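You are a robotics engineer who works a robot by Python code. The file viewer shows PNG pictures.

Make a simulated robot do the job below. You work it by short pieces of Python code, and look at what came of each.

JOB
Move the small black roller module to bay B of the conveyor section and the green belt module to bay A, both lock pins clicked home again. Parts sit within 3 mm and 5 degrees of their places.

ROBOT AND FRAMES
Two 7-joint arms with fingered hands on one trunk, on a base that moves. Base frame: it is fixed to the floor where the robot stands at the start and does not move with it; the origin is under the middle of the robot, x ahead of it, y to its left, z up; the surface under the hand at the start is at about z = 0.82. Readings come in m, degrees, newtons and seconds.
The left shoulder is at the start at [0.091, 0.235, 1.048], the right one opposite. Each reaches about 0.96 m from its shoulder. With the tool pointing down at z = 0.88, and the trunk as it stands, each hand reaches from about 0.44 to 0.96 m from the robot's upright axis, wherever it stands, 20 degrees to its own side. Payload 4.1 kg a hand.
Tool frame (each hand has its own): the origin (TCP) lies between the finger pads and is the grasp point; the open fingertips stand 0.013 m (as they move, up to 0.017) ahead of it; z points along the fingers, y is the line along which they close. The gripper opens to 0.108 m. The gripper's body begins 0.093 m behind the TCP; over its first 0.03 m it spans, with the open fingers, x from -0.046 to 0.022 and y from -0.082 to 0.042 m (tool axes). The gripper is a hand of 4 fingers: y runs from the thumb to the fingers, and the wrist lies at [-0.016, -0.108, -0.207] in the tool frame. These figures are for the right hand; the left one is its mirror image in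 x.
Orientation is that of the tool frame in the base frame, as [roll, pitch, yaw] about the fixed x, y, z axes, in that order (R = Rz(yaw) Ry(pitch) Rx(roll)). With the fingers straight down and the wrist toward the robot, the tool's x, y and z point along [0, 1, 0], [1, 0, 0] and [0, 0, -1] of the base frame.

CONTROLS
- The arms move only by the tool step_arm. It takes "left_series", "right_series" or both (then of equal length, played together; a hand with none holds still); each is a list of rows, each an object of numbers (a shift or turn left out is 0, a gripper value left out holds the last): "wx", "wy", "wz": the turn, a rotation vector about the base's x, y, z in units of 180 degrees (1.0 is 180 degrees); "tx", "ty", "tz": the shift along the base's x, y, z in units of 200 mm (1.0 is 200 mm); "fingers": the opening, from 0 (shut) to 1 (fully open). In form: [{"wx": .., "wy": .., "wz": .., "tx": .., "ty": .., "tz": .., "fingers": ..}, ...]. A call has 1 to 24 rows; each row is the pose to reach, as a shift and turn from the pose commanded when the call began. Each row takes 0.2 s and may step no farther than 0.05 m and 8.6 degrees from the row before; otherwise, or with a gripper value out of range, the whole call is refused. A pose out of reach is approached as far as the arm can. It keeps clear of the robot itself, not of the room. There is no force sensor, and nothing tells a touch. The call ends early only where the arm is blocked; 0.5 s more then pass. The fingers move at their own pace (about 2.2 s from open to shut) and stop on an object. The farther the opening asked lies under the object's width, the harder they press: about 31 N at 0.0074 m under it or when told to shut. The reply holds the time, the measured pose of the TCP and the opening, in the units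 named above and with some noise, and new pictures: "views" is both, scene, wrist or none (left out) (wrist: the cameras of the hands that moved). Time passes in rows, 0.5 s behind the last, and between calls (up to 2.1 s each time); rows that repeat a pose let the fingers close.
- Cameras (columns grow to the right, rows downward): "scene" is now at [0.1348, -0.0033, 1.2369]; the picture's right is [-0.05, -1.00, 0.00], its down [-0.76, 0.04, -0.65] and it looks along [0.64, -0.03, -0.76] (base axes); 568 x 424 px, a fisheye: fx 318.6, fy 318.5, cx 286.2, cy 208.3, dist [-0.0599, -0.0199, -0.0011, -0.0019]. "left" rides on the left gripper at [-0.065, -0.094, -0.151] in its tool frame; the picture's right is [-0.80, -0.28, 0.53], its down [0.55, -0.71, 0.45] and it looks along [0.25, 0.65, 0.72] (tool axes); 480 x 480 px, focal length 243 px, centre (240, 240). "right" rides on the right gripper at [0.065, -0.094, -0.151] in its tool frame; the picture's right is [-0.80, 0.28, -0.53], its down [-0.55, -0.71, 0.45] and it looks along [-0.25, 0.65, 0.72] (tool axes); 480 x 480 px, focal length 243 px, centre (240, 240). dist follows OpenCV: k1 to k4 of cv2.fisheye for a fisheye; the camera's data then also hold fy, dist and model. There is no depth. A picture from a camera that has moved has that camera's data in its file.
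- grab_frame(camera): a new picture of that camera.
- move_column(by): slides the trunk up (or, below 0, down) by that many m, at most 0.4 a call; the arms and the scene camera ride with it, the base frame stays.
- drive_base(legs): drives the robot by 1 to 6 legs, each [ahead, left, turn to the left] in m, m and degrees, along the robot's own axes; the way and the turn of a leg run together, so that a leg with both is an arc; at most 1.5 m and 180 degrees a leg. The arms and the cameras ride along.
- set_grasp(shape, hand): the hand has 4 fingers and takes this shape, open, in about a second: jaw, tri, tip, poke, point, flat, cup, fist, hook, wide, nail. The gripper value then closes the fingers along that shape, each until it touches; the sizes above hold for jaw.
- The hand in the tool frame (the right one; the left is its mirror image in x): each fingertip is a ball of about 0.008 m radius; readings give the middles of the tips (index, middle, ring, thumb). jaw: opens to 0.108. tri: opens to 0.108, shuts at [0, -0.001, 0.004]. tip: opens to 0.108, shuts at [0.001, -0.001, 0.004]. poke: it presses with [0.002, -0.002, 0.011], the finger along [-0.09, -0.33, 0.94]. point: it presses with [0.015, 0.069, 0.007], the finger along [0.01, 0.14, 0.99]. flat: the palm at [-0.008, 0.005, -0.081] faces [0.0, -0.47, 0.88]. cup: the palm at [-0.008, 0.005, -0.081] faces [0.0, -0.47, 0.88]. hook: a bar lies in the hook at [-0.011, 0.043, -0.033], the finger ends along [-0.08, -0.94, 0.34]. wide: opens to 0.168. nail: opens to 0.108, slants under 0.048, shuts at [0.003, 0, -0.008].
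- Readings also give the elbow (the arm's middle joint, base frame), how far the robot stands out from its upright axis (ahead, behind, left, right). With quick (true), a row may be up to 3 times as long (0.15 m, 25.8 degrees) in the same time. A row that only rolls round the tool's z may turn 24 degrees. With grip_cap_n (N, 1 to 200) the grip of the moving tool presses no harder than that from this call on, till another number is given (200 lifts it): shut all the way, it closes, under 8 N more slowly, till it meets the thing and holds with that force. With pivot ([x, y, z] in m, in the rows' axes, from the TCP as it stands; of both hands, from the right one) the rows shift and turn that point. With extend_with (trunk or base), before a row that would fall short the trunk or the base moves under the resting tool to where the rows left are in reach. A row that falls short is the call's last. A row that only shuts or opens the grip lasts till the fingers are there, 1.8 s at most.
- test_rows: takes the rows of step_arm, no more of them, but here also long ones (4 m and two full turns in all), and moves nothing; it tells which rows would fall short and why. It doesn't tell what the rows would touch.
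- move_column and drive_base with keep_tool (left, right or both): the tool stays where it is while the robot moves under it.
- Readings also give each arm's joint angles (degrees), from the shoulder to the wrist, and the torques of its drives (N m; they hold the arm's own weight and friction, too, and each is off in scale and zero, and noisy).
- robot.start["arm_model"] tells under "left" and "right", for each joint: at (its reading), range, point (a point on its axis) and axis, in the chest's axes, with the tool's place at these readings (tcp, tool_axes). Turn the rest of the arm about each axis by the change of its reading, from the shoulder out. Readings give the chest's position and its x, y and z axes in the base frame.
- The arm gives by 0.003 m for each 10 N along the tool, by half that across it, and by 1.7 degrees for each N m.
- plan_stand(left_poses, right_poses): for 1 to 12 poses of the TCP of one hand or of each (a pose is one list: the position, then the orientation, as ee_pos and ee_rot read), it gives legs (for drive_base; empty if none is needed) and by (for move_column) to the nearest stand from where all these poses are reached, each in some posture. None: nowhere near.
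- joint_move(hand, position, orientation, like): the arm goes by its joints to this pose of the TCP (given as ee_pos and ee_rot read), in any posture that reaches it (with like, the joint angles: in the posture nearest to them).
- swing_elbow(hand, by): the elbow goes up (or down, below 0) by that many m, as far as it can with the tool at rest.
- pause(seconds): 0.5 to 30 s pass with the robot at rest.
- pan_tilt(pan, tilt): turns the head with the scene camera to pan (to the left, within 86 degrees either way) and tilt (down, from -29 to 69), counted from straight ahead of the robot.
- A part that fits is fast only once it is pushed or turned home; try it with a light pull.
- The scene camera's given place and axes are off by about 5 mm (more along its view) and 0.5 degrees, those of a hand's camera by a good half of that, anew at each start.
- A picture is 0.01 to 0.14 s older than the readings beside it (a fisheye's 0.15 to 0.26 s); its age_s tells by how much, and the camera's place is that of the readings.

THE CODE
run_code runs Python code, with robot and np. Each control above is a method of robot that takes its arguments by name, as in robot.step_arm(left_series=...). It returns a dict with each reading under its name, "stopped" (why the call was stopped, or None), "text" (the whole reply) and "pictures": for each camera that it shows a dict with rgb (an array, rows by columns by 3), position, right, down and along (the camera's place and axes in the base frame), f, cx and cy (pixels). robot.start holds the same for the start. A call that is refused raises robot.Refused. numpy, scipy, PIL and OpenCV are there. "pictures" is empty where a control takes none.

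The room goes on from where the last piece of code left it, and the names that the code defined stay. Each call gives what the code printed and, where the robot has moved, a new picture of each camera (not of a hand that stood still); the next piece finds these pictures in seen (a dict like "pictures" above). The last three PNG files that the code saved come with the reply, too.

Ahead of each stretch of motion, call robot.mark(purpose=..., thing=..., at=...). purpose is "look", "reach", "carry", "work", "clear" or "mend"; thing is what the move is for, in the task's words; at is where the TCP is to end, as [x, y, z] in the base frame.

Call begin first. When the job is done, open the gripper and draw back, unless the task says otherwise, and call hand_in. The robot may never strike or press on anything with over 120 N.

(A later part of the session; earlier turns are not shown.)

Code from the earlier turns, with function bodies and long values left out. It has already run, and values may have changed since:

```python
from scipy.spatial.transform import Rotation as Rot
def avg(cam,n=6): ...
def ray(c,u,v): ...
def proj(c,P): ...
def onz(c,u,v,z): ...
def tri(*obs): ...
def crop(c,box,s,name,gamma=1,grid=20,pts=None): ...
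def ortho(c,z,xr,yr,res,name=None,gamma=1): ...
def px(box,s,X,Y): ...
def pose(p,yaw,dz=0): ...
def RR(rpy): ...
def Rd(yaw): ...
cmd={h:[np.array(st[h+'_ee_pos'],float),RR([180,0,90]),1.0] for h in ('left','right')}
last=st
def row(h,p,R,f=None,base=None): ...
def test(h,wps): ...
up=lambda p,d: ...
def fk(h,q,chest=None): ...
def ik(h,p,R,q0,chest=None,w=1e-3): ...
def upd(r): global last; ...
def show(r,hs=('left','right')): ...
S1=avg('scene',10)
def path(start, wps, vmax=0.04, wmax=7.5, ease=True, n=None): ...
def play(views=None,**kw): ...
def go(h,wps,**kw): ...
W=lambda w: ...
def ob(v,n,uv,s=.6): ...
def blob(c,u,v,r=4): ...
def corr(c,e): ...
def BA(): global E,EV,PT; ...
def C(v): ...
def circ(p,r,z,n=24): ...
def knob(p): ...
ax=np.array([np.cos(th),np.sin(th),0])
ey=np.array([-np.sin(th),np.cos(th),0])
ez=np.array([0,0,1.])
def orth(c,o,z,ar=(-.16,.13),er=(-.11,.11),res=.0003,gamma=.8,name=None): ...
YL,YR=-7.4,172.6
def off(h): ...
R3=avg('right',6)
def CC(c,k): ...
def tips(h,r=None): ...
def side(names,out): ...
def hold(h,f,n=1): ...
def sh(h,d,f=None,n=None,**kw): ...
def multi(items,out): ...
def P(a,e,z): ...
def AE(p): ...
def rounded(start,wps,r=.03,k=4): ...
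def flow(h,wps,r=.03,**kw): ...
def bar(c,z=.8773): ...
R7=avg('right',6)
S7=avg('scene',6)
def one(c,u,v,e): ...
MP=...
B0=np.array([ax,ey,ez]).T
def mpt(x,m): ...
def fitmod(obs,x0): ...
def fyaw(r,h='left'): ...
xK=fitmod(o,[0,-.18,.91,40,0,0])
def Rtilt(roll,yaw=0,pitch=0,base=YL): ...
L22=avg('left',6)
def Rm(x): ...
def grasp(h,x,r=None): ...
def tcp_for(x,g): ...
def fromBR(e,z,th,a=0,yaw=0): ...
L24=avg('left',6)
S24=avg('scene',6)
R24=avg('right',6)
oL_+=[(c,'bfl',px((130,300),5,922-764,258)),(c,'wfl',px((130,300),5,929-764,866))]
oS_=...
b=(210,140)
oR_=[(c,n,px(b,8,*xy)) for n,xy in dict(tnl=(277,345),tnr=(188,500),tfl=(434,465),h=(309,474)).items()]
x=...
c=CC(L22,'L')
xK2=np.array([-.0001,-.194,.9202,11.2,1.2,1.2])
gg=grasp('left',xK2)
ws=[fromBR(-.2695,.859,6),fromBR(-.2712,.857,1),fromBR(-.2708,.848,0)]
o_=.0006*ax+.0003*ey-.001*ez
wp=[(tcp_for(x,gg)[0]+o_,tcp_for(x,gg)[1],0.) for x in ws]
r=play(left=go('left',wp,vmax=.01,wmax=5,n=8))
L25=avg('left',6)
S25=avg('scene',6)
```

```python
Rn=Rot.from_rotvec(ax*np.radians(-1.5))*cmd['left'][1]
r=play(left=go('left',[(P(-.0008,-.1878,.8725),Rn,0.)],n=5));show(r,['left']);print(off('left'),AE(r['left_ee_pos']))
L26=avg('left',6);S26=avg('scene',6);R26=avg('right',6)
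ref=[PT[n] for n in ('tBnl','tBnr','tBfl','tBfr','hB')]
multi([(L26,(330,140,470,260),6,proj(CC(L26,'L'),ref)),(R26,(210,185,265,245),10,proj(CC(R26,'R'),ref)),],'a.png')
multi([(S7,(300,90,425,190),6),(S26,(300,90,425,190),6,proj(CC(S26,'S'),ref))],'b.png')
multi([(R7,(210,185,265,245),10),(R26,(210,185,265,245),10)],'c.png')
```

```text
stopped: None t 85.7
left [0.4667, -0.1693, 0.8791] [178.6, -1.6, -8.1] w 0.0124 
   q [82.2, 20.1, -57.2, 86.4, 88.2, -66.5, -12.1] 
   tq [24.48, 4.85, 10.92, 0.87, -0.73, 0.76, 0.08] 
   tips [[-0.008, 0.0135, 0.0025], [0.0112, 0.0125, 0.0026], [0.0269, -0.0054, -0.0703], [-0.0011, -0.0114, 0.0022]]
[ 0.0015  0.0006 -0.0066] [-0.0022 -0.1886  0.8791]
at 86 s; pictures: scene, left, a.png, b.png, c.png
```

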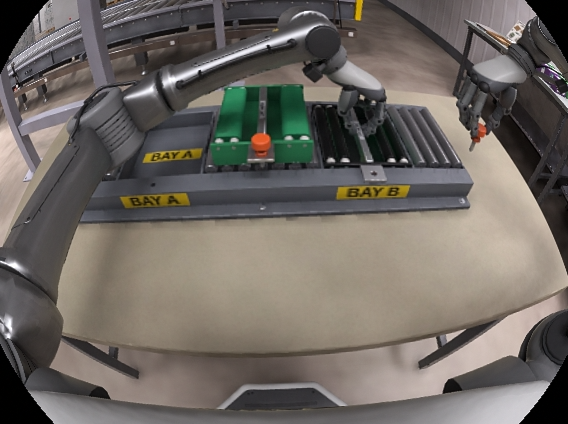

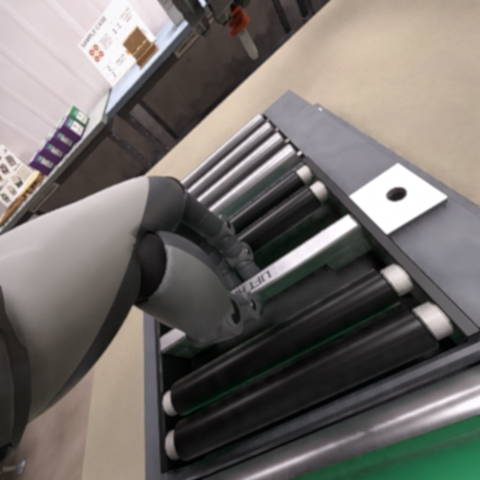

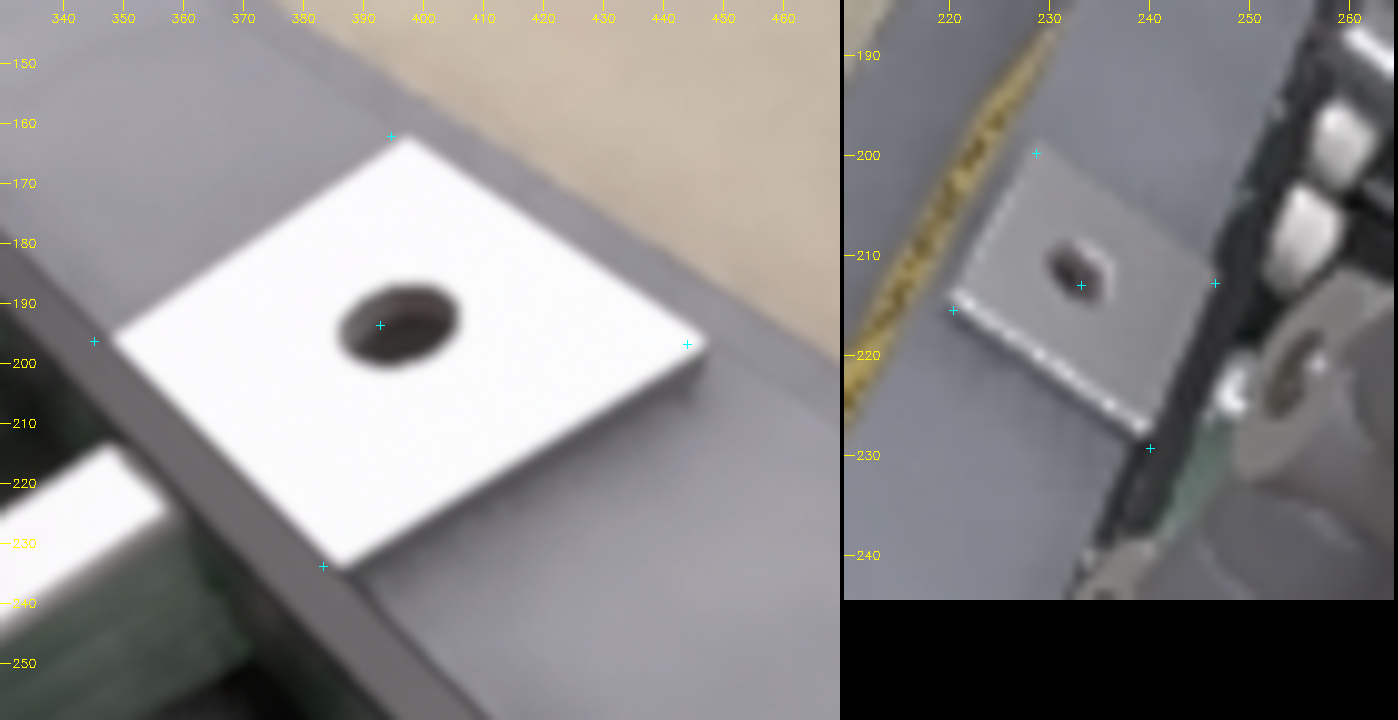

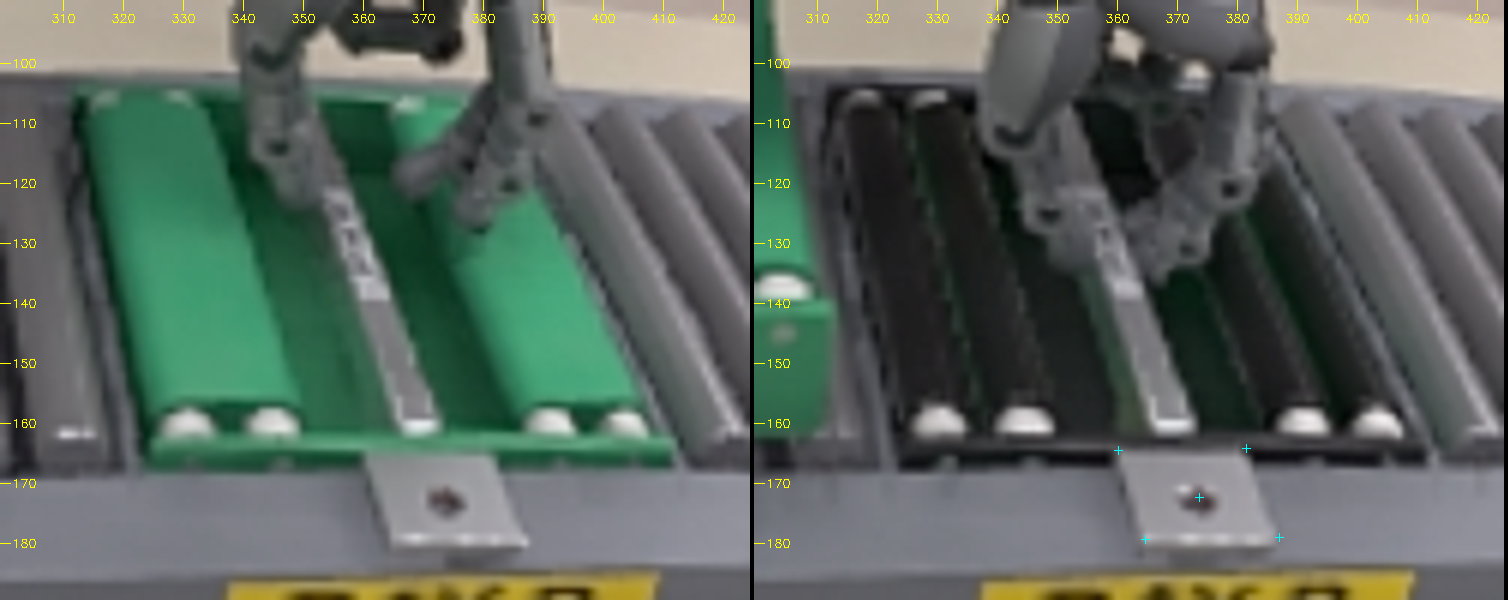

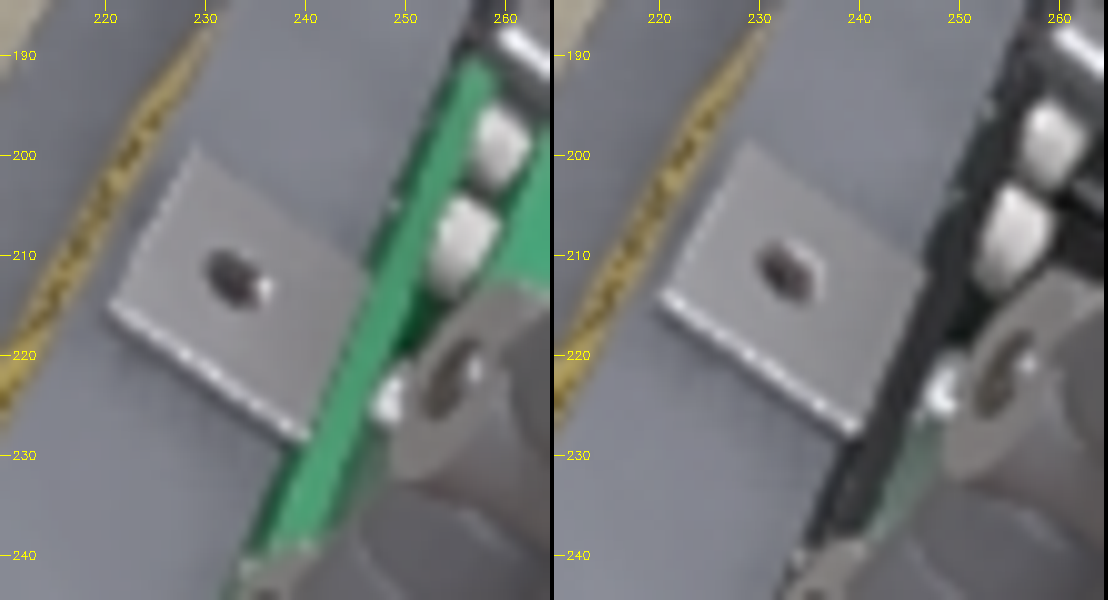

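```python
p=cmd['left'][0]+.0012*ax-.0014*ey+.005*ez
robot.mark(purpose='clear',thing='black roller module',at=up(p,.09).tolist())
r=play(left=[(p,Rn,0.),(p,Rn,0.),(p,Rn,W(.021)),(p,Rn,W(.021))]);print(r['left_fingertips'],AE(r['left_ee_pos']))
assert min(abs(np.array(r['left_fingertips'])[[0,1,3],1]))>.015
robot.mark(purpose='reach',thing='lock pin of bay A',at=P(-.123,-.003,.95).tolist())
tl=flow('left',[(up(p,.125),Rd(YL),W(.026)),(P(-.122,-.002,1.005),Rd(YL),W(.047)),(P(-.122,-.002,.988),Rd(YL),W(.047))],r=.04,n=14)
r=play(left=tl)
hB=P(-.1213,-.1901,.877)
robot.mark(purpose='carry',thing='lock pin of bay B',at=up(hB,.023).tolist())
f=cmd['right'][2]
r=play(right=flow('right',[(P(-.1205,-.19,.96),Rd(YR),f),(P(-.1205,-.19,.934),Rd(YR),f)],r=.03,n=10));show(r);print(off('right'),AE(r['right_ee_pos']),AE(r['left_ee_pos']))
L27=avg('left',6);S27=avg('scene',6);R27=avg('right',6)
multi([(R27,(170,255,270,355),7,proj(CC(R27,'R'),ref)),(S27,(345,120,415,190),10,proj(CC(S27,'S'),ref))],'a.png')
multi([(L27,(185,120,255,200),9),(L27,(225,260,315,350),7)],'b.png')
multi([(S27,(230,110,295,180),9),(R27,(255,95,325,165),9)],'c.png')
```

```text
[[-0.0085, 0.0178, 0.0045], [0.0101, 0.0175, 0.0048], [0.0275, -0.0079, -0.0602], [0.0017, -0.0191, 0.0033]] [-0.0004 -0.1901  0.8788]
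stopped: None t 94.2
left [0.373, 0.0305, 0.9906] [-179.8, 0.1, -7.7] w 0.0454 
   q [78.9, 48.7, -42.2, 122.1, 104.1, -76.2, 1.7] 
   tq [19.16, 5.53, 9.79, -1.91, -0.79, 0.67, -0.03] 
   tips [[-0.0093, 0.0317, 0.0031], [0.0105, 0.0316, 0.0052], [0.0275, -0.0079, -0.0602], [0.003, -0.0307, 0.0029]]
right [0.3501, -0.1572, 0.9351] [180.0, -0.2, 172.4] w 0.0177 
   q [62.9, 71.4, -36.2, 125.6, 115.6, -73.6, -21.0] 
   tq [18.63, 8.54, 10.24, 0.21, -0.04, 0.84, 0.19] 
   tips [[0.0088, 0.0159, 0.0052], [-0.0096, 0.0168, 0.0044], [-0.0276, 0.0093, 0.0003], [-0.001, -0.0201, 0.0026]]
[-0.0009  0.0017 -0.0011] [-0.1194 -0.1916  0.9351] [-0.1209 -0.0025  0.9906]
at 94 s; pictures: scene, right, left, a.png, b.png, c.png
```

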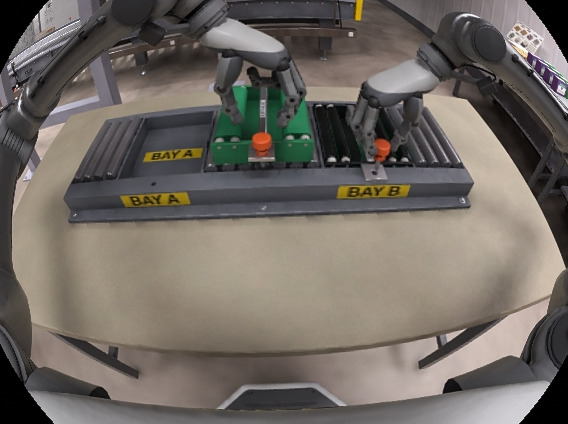

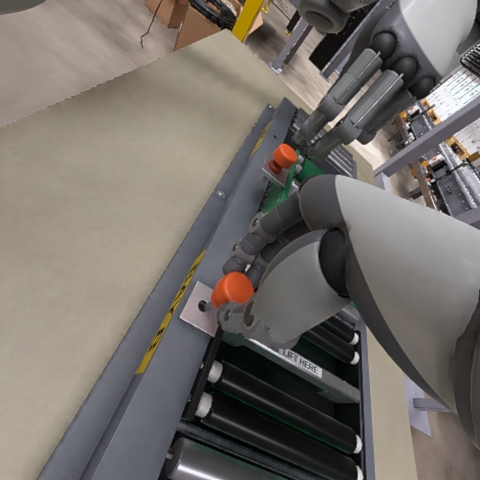

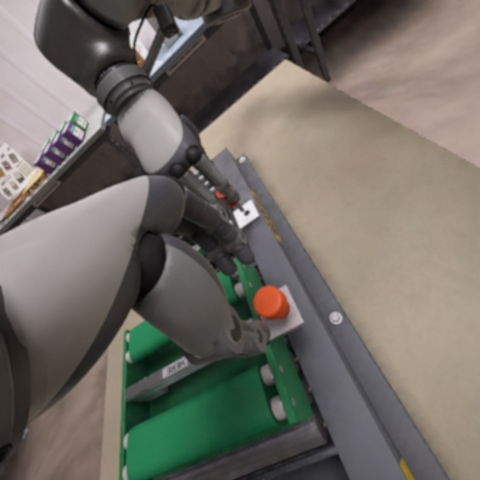

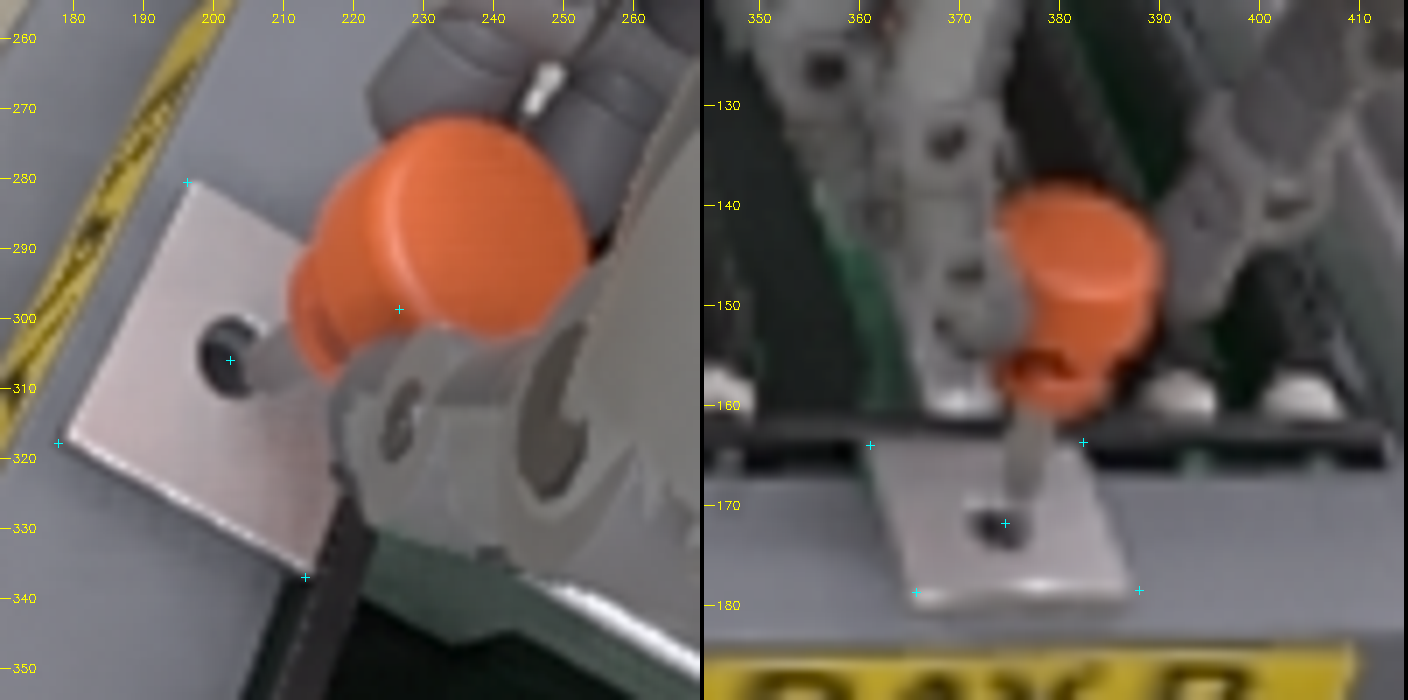

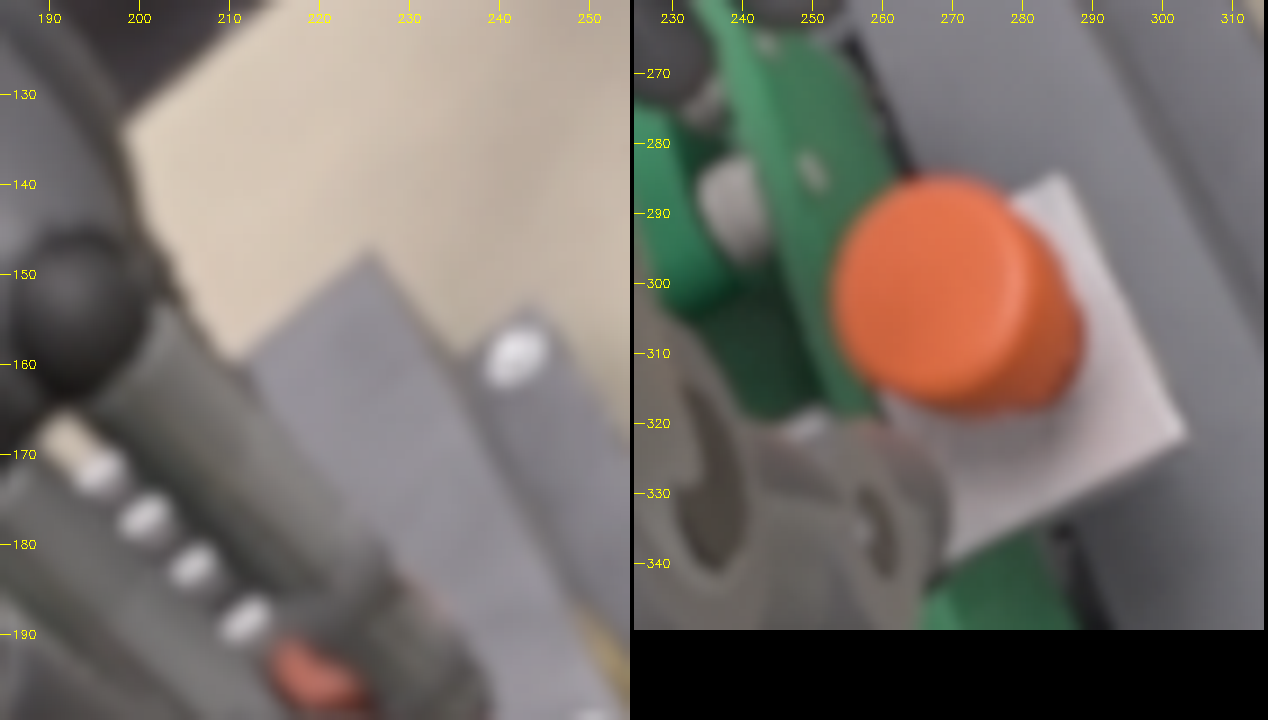

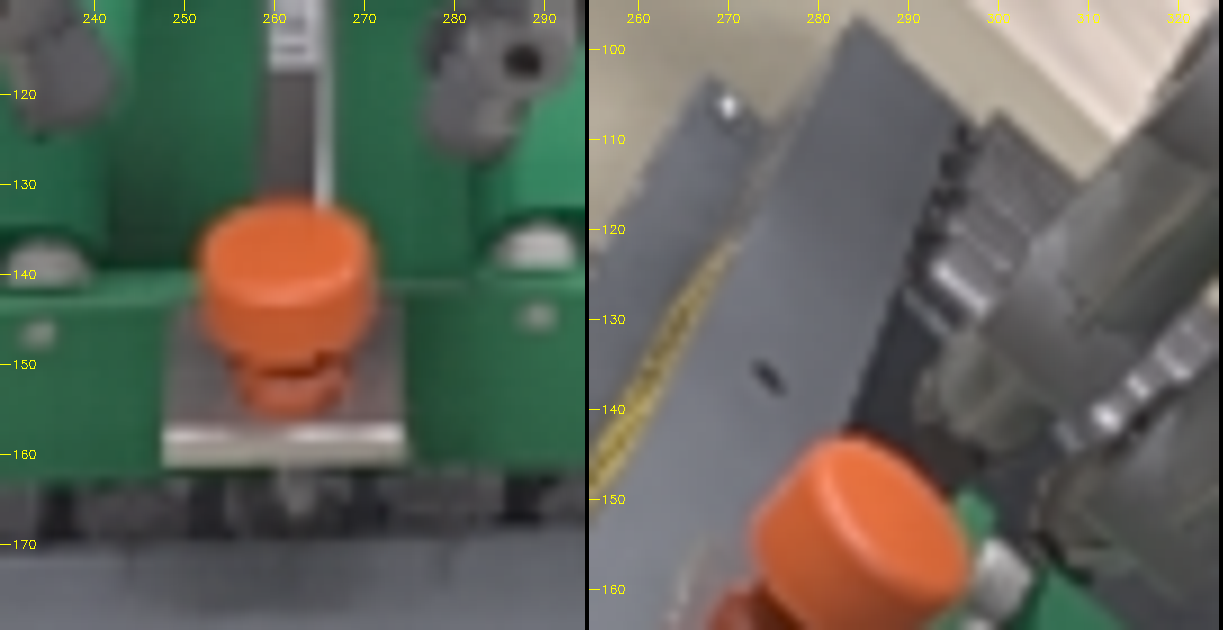

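```python
multi([(L27,(220,190,270,235),14),(R27,(190,285,230,320),14)],'a.png')
cr,cs,cl=CC(R27,'R'),CC(S27,'S'),CC(L27,'L')
h_,res=tri((cr,*px((170,255),7,231,356)),(cs,*px((345,120),10,1001-704,527)));print(AE(h_),res)
t_,res=tri((cr,*px((170,255),7,268,368)),(cs,*px((345,120),10,1026-704,475)));print(AE(t_),res)
k_,res=tri((cr,*px((170,255),7,485,230)),(cs,*px((345,120),10,1078-704,237)));print(AE(k_),res)
pa,res=tri((cl,*px((225,260),7,928-634,290)),(cs,*px((230,110),9,286,245)),(cr,*px((255,95),9,892-589,512)));print('pin a',AE(pa),res)
```

```text
[-0.1211 -0.1893  0.8762] [array([-0.1,  0. ]), array([-0., -0.])]
[-0.1187 -0.1925  0.8859] [array([ 0., -0.]), array([-0.,  0.])]
[-0.1188 -0.1907  0.9378] [array([-0.3,  0.1]), array([-0.1, -0.1])]
pin a [-0.1225 -0.0037  0.9553] [array([-0.3, -0.2]), array([-0.2, -0.2]), array([-0.4,  0.1])]
at 94 s; pictures: a.png
```

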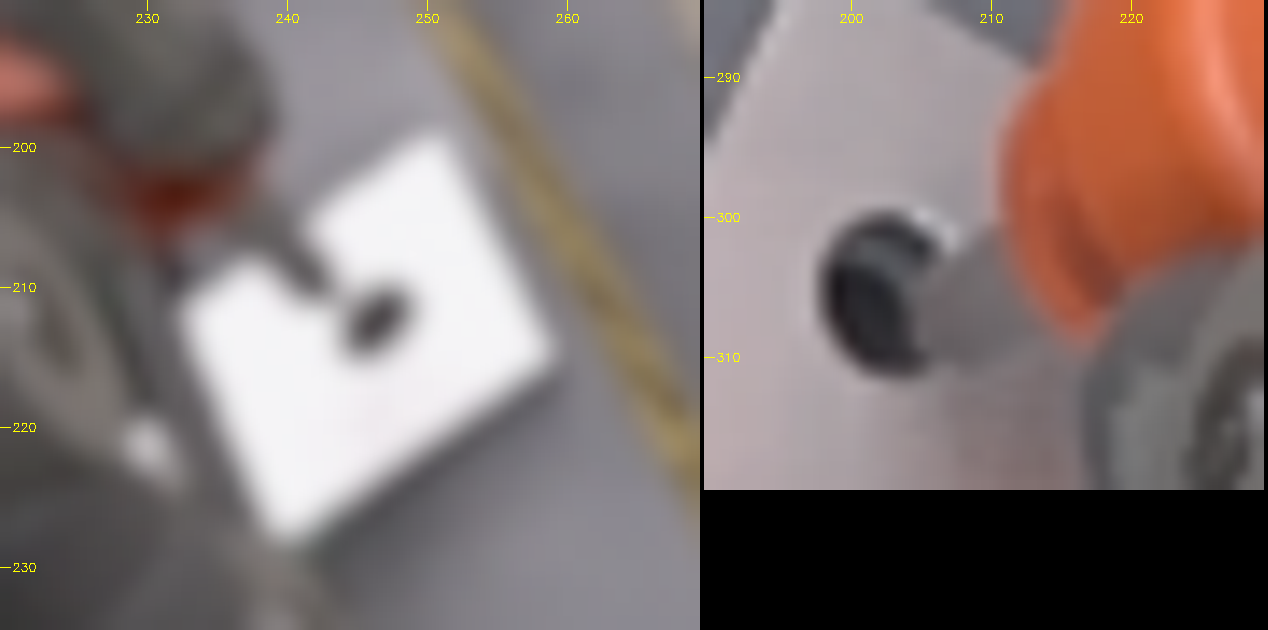

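```python
t_,res=tri((cr,*px((170,255),7,268,368)),(cs,*px((345,120),10,1026-704,475)),(cl,*px((220,190),14,305,275)));print(AE(t_),res)
h_,res=tri((cr,*px((170,255),7,231,356)),(cs,*px((345,120),10,1001-704,527)),(cl,*px((220,190),14,374,322)));print(AE(h_),res)
Rp=Rtilt(2,base=YR);f=cmd['right'][2];p0=cmd['right'][0].copy()
p1=p0-.0026*ax+.0010*ey
robot.mark(purpose='carry',thing='lock pin of bay B, into its hole',at=up(p1,-.024).tolist())
t=go('right',[(up(p1,-.003),Rp,f)],n=3)
t+=path(t[-1],[(up(p1,-.024),Rp,f)],n=6)
r=play(right=t);show(r,['right']);print(off('right'),AE(r['right_ee_pos']))
L28=avg('left',5);S28=avg('scene',5);R28=avg('right',5)
kB=PT['kB']
multi([(R28,(170,255,270,355),6,proj(CC(R28,'R'),ref)),(S28,(345,130,415,190),9,proj(CC(S28,'S'),np.r_[ref,knob(kB)[:24:2]])),(L28,(220,190,270,235),8)],'a.png')
```

```text
[-0.1187 -0.1926  0.8861] [array([0.1, 0. ]), array([ 0.1, -0.1]), array([0.1, 0.1])]
[-0.1213 -0.1894  0.8767] [array([-0.1, -0. ]), array([ 0.1, -0.2]), array([0.2, 0.1])]
stopped: None t 96.5
right [0.3475, -0.154, 0.9117] [178.0, 0.2, 172.4] w 0.0176 
   q [57.7, 71.4, -36.3, 127.6, 112.5, -69.7, -22.7] 
   tq [16.78, 8.03, 7.75, 1.66, 0.15, 0.37, 0.16] 
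   tips [[0.0088, 0.0159, 0.0052], [-0.0096, 0.0168, 0.0044], [-0.0276, 0.0093, 0.0003], [-0.0008, -0.0184, 0.0038]]
[-0.0007 -0.0002 -0.0017] [-0.1224 -0.1887  0.9117]
at 96 s; pictures: scene, right, a.png
```

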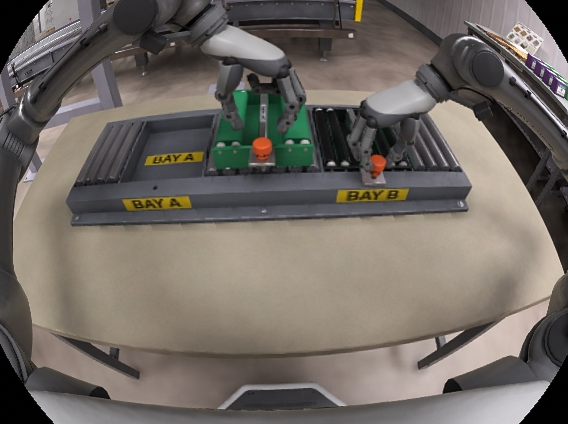

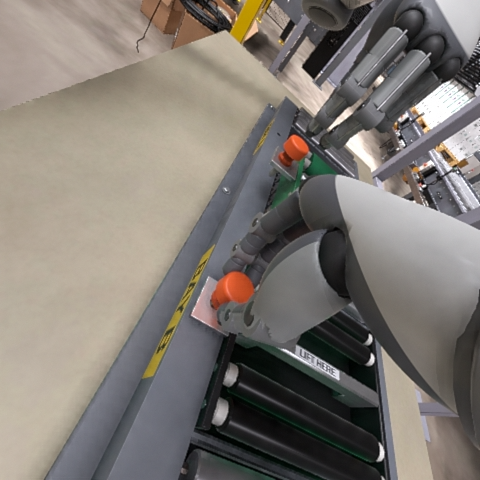

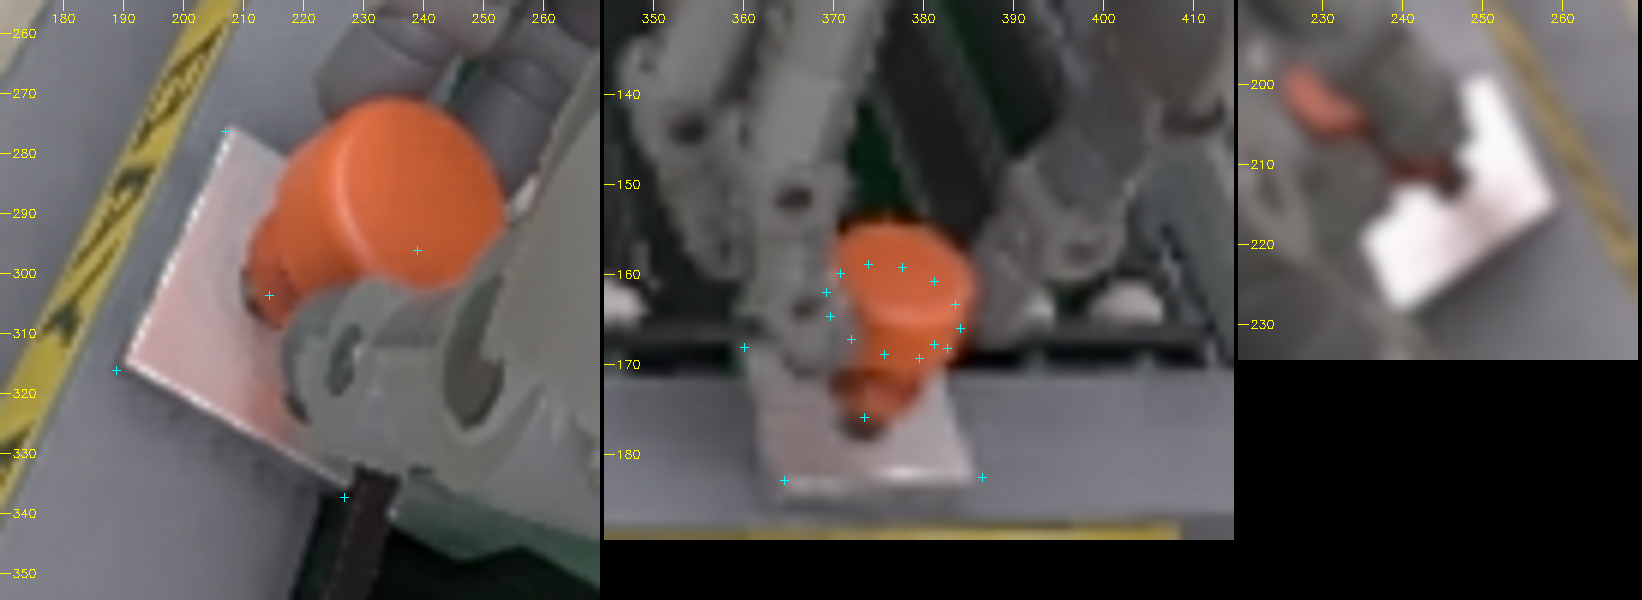

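```python
robot.mark(purpose='work',thing='press the lock pin of bay B home',at=P(-.122,-.189,.901).tolist())
r=play(right=sh('right',.0006*ax-.0005*ey-.016*ez,n=6));show(r,['right']);print(off('right'),AE(r['right_ee_pos']))
L29=avg('left',5);S29=avg('scene',5);R29=avg('right',5)
multi([(R29,(180,255,280,355),6,proj(CC(R29,'R'),np.r_[ref,knob(kB)[:24:2]])),(S29,(345,130,415,190),9,proj(CC(S29,'S'),np.r_[ref,knob(kB)[:24:2]])),(L29,(220,190,270,235),8)],'a.png')
multi([(R3,(180,255,280,355),6),(S1,(345,130,415,190),9)],'b.png')
```

```text
stopped: None t 98.2
right [0.3477, -0.1547, 0.8996] [178.0, 0.3, 172.3] w 0.0183 
   q [56.4, 71.1, -36.8, 127.9, 111.1, -68.9, -23.3] 
   tq [12.86, 6.98, 4.57, 1.81, 0.27, -0.56, 0.14] 
   tips [[0.0095, 0.015, 0.0048], [-0.0096, 0.0168, 0.0044], [-0.0276, 0.0093, 0.0003], [-0.0008, -0.0184, 0.0038]]
[-0.0004 -0.     -0.0056] [-0.1221 -0.1894  0.8996]
at 98 s; pictures: scene, right, a.png, b.png
```

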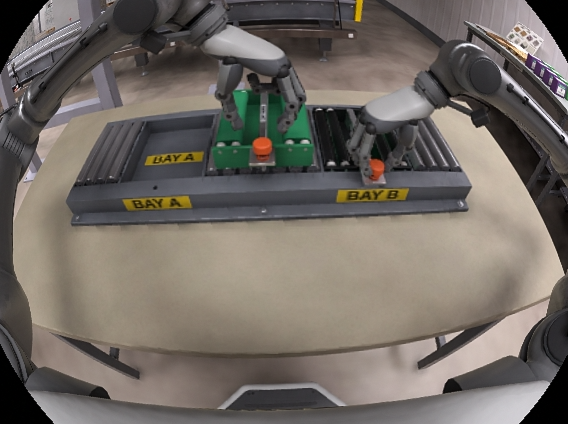

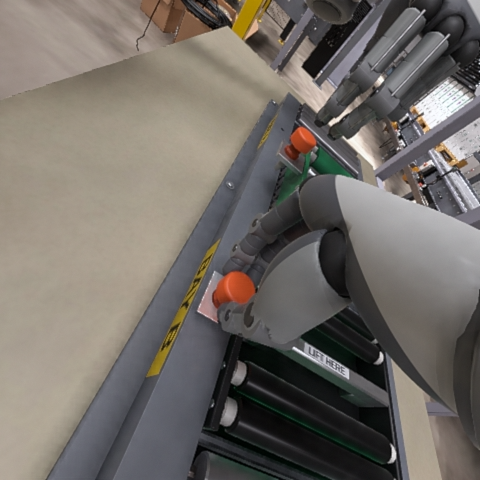

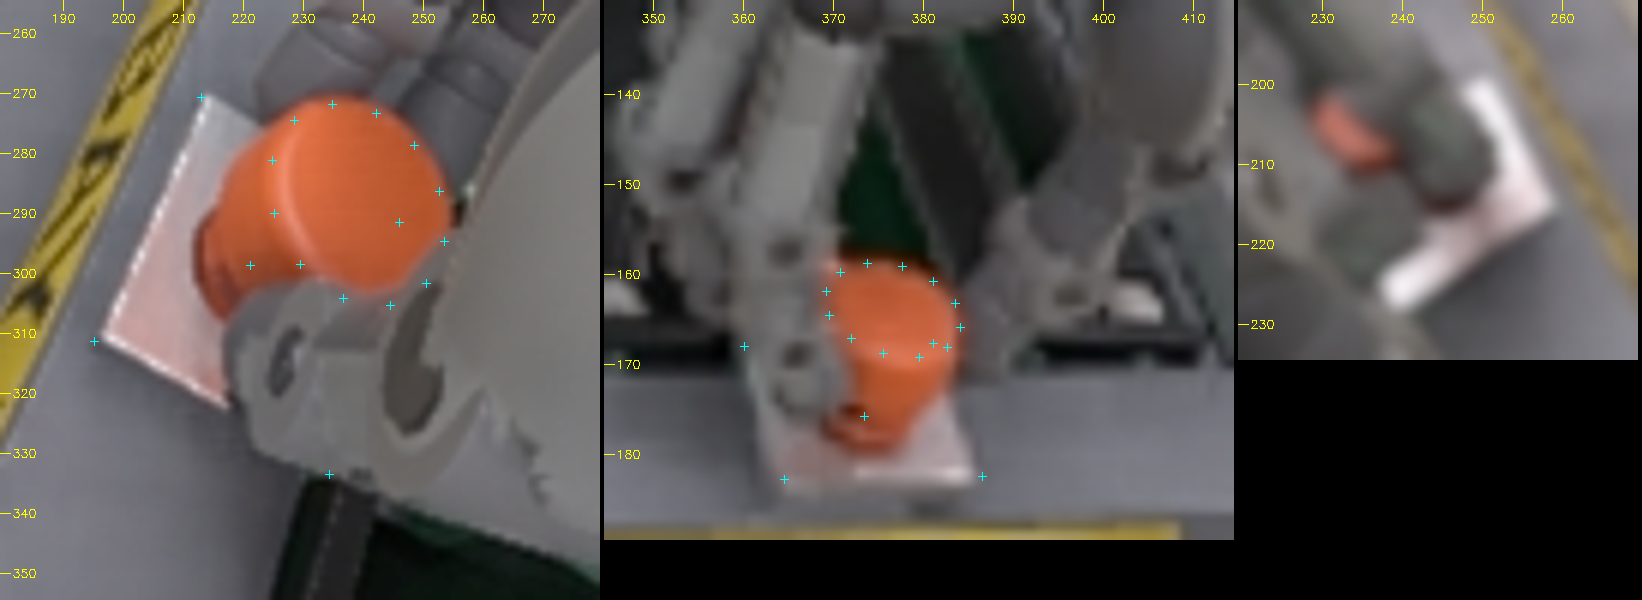

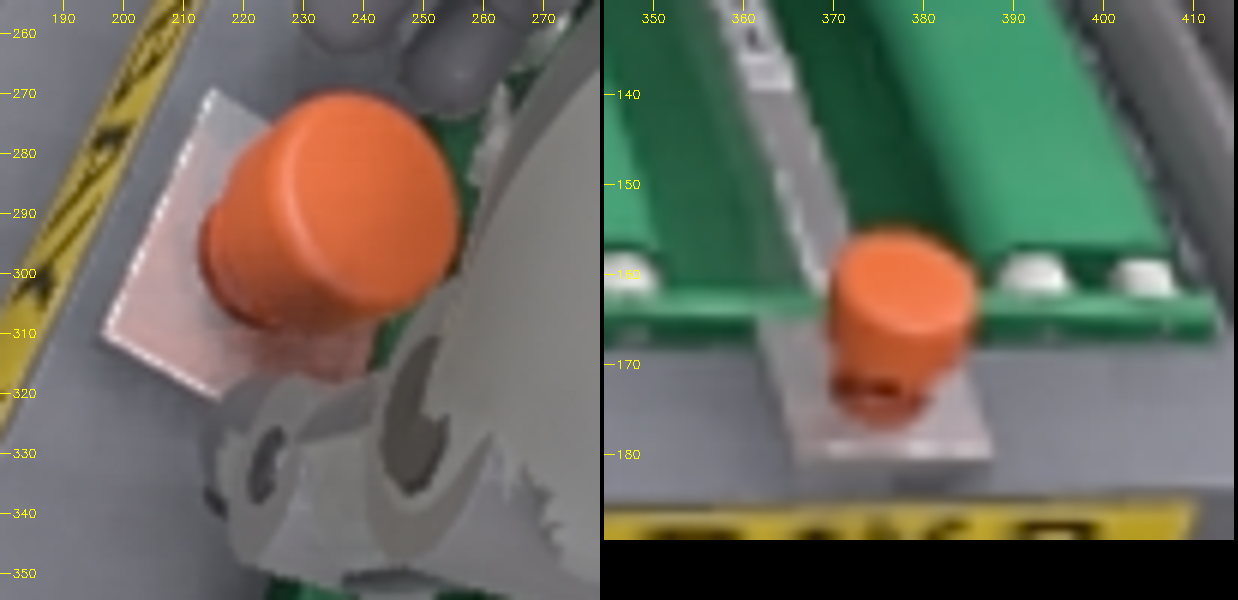

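```python
r=play(right=sh('right',-.004*ez,n=2));show(r,['right']);print(off('right'),AE(r['right_ee_pos']))
zt=r['right_ee_pos'][2]
robot.mark(purpose='work',thing='light pull on the lock pin of bay B',at=P(-.122,-.189,.903).tolist())
r=play(right=sh('right',(0.9025-cmd['right'][0][2])*ez,n=4));show(r,['right']);print(off('right'),AE(r['right_ee_pos']))
L30=avg('left',5);S30=avg('scene',5);R30=avg('right',5)
multi([(R30,(180,255,280,355),6,proj(CC(R30,'R'),np.r_[ref,knob(kB)[:24:2]])),(S30,(345,130,415,190),9,proj(CC(S30,'S'),np.r_[ref,knob(kB)[:24:2]])),(L30,(220,190,270,235),8)],'a.png')
```

```text
stopped: None t 99.1
right [0.3484, -0.1545, 0.8985] [177.9, 0.5, 172.4] w 0.0198 
   q [56.2, 71.1, -36.8, 127.8, 111.0, -68.8, -23.5] 
   tq [9.9, 6.86, 2.59, 2.28, 0.02, -1.05, 0.01] 
   tips [[0.0102, 0.0154, 0.0044], [-0.0101, 0.015, 0.0027], [-0.0276, 0.0093, 0.0003], [-0.0008, -0.0184, 0.0038]]
[-0.0011 -0.0002 -0.0085] [-0.1214 -0.1891  0.8985]
stopped: None t 100.4
right [0.3481, -0.1553, 0.9014] [177.8, 0.0, 172.9] w 0.0164 
   q [56.6, 71.0, -36.5, 127.5, 112.0, -69.4, -23.8] 
   tq [18.02, 9.13, 10.42, 0.25, -0.27, 0.75, 0.18] 
   tips [[0.0091, 0.0168, 0.0049], [-0.0099, 0.0158, 0.005], [-0.0276, 0.0093, 0.0003], [-0.0012, -0.0203, 0.0032]]
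[-0.0008  0.0006  0.0011] [-0.1216 -0.19    0.9014]
at 100 s; pictures: scene, a.png
```

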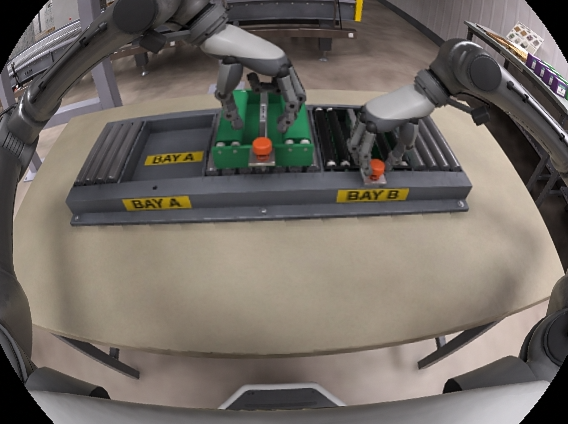

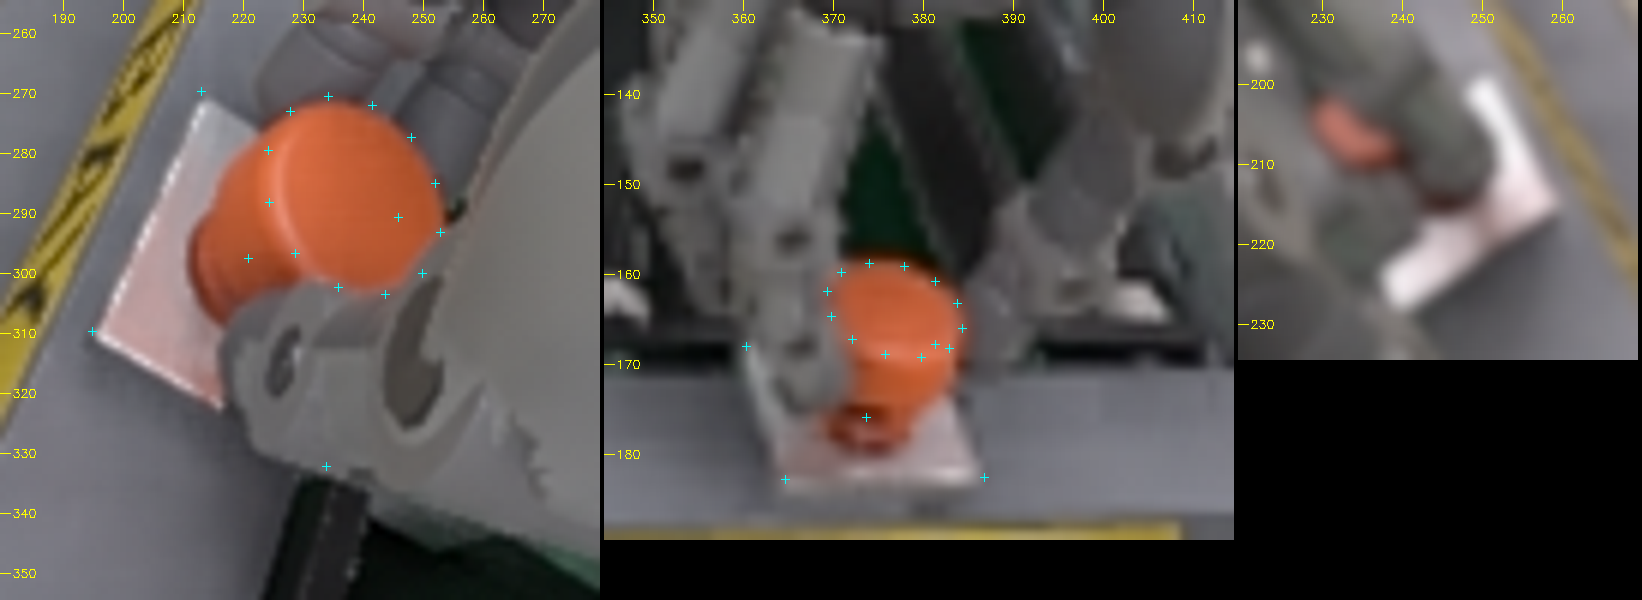

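```python
r=play(right=sh('right',.0025*ez,n=2));show(r,['right']);print(off('right'),AE(r['right_ee_pos']))
L31=avg('left',5);S31=avg('scene',5);R31=avg('right',5)
multi([(R31,(180,255,280,355),6,proj(CC(R31,'R'),np.r_[ref,knob(kB)[:24:2]])),(S31,(345,130,415,190),9,proj(CC(S31,'S'),np.r_[ref,knob(kB)[:24:2]])),(L31,(220,190,270,235),8)],'a.png')
```

```text
stopped: None t 101.3
right [0.3469, -0.1549, 0.9018] [177.8, 0.0, 172.9] w 0.016 
   q [56.7, 71.1, -36.4, 127.6, 112.1, -69.5, -23.6] 
   tq [21.03, 9.05, 12.04, 0.71, -0.12, 1.2, 0.29] 
   tips [[0.0091, 0.0168, 0.0049], [-0.0099, 0.0158, 0.005], [-0.0276, 0.0093, 0.0003], [-0.0008, -0.0195, 0.0038]]
[0.0004 0.0002 0.0032] [-0.1229 -0.1897  0.9018]
at 101 s; pictures: scene, a.png
```

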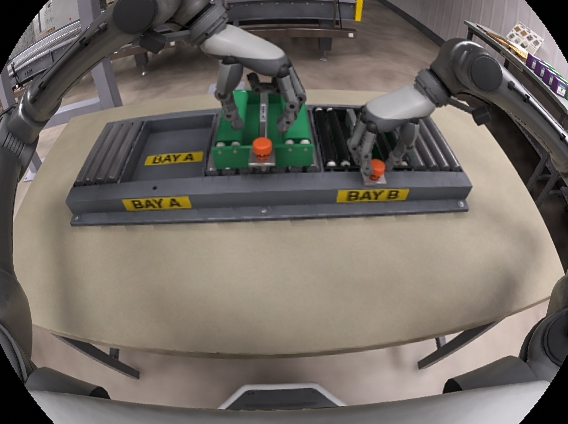

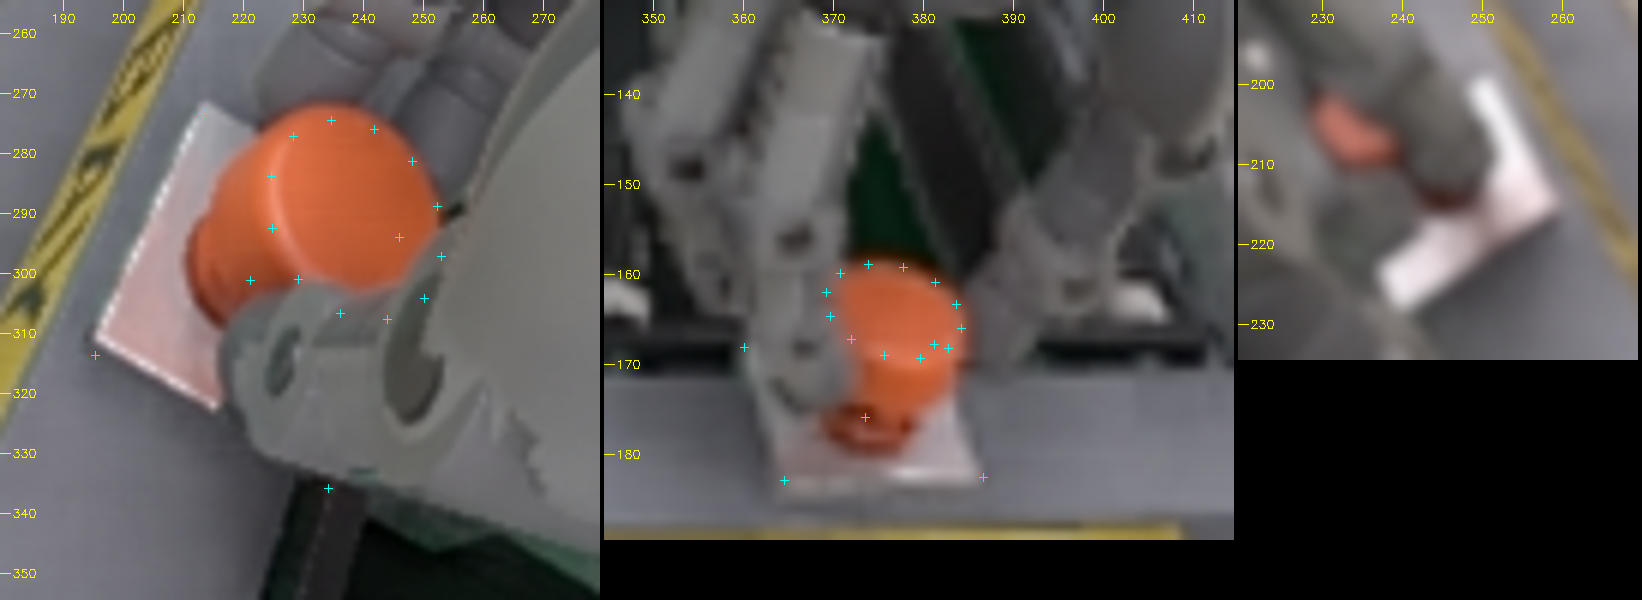

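```python
r=play(right=sh('right',-.004*ez,n=1))
robot.mark(purpose='clear',thing='lock pin of bay B',at=P(-.06,-.2,.99).tolist())
r=upd(robot.set_grasp(shape='tri',hand='right'));cmd['right'][2]=1.
robot.mark(purpose='reach',thing='lock pin of bay A',at=P(-.1235,-.0037,.95).tolist())
tr=flow('right',[(up(cmd['right'][0],.05),Rd(YR),.8),(P(-.06,-.2,.99),Rd(YR),W(.04))],r=.03,n=8)
tl=go('left',[(P(-.1232,-.003,.9475),Rd(YL),W(.043))],n=8)
r=play(left=tl,right=tr);show(r);print(AE(r['left_ee_pos']))
L32=avg('left',5);S32=avg('scene',5);R32=avg('right',5)
multi([(L32,(200,230,310,350),6,proj(CC(L32,'L'),np.r_[knob(pa)[:24:2],tips('left')])),(S32,(230,110,295,180),9,proj(CC(S32,'S'),np.r_[knob(pa)[:24:2],tips('left')]))],'a.png')
multi([(S32,(345,130,415,190),9,proj(CC(S32,'S'),np.r_[ref,knob(kB)[:24:2]])),(S1,(345,130,415,190),9)],'b.png')
```

```text
stopped: None t 105.0
left [0.3692, 0.0296, 0.9494] [-179.9, 0.2, -7.7] w 0.044 
   q [74.0, 48.3, -45.2, 125.3, 98.4, -73.3, 1.7] 
   tq [19.03, 5.48, 10.26, -1.64, -0.8, 0.69, -0.06] 
   tips [[-0.009, 0.0301, 0.0042], [0.0096, 0.0292, 0.0038], [0.0275, -0.0079, -0.0602], [0.0023, -0.0301, 0.0034]]
right [0.4096, -0.1731, 0.989] [179.8, -0.3, 172.8] w 0.0398 
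   q [69.3, 65.5, -35.6, 110.7, 117.5, -82.7, -26.0] 
   tq [21.79, 8.1, 10.26, 1.03, -0.02, 0.76, 0.25] 
   tips [[0.009, 0.0273, 0.0041], [-0.0099, 0.0255, 0.0037], [-0.0267, -0.0063, -0.0605], [-0.0016, -0.0256, 0.0022]]
[-0.1245 -0.0039  0.9494]
at 105 s; pictures: scene, right, left, a.png, b.png
```

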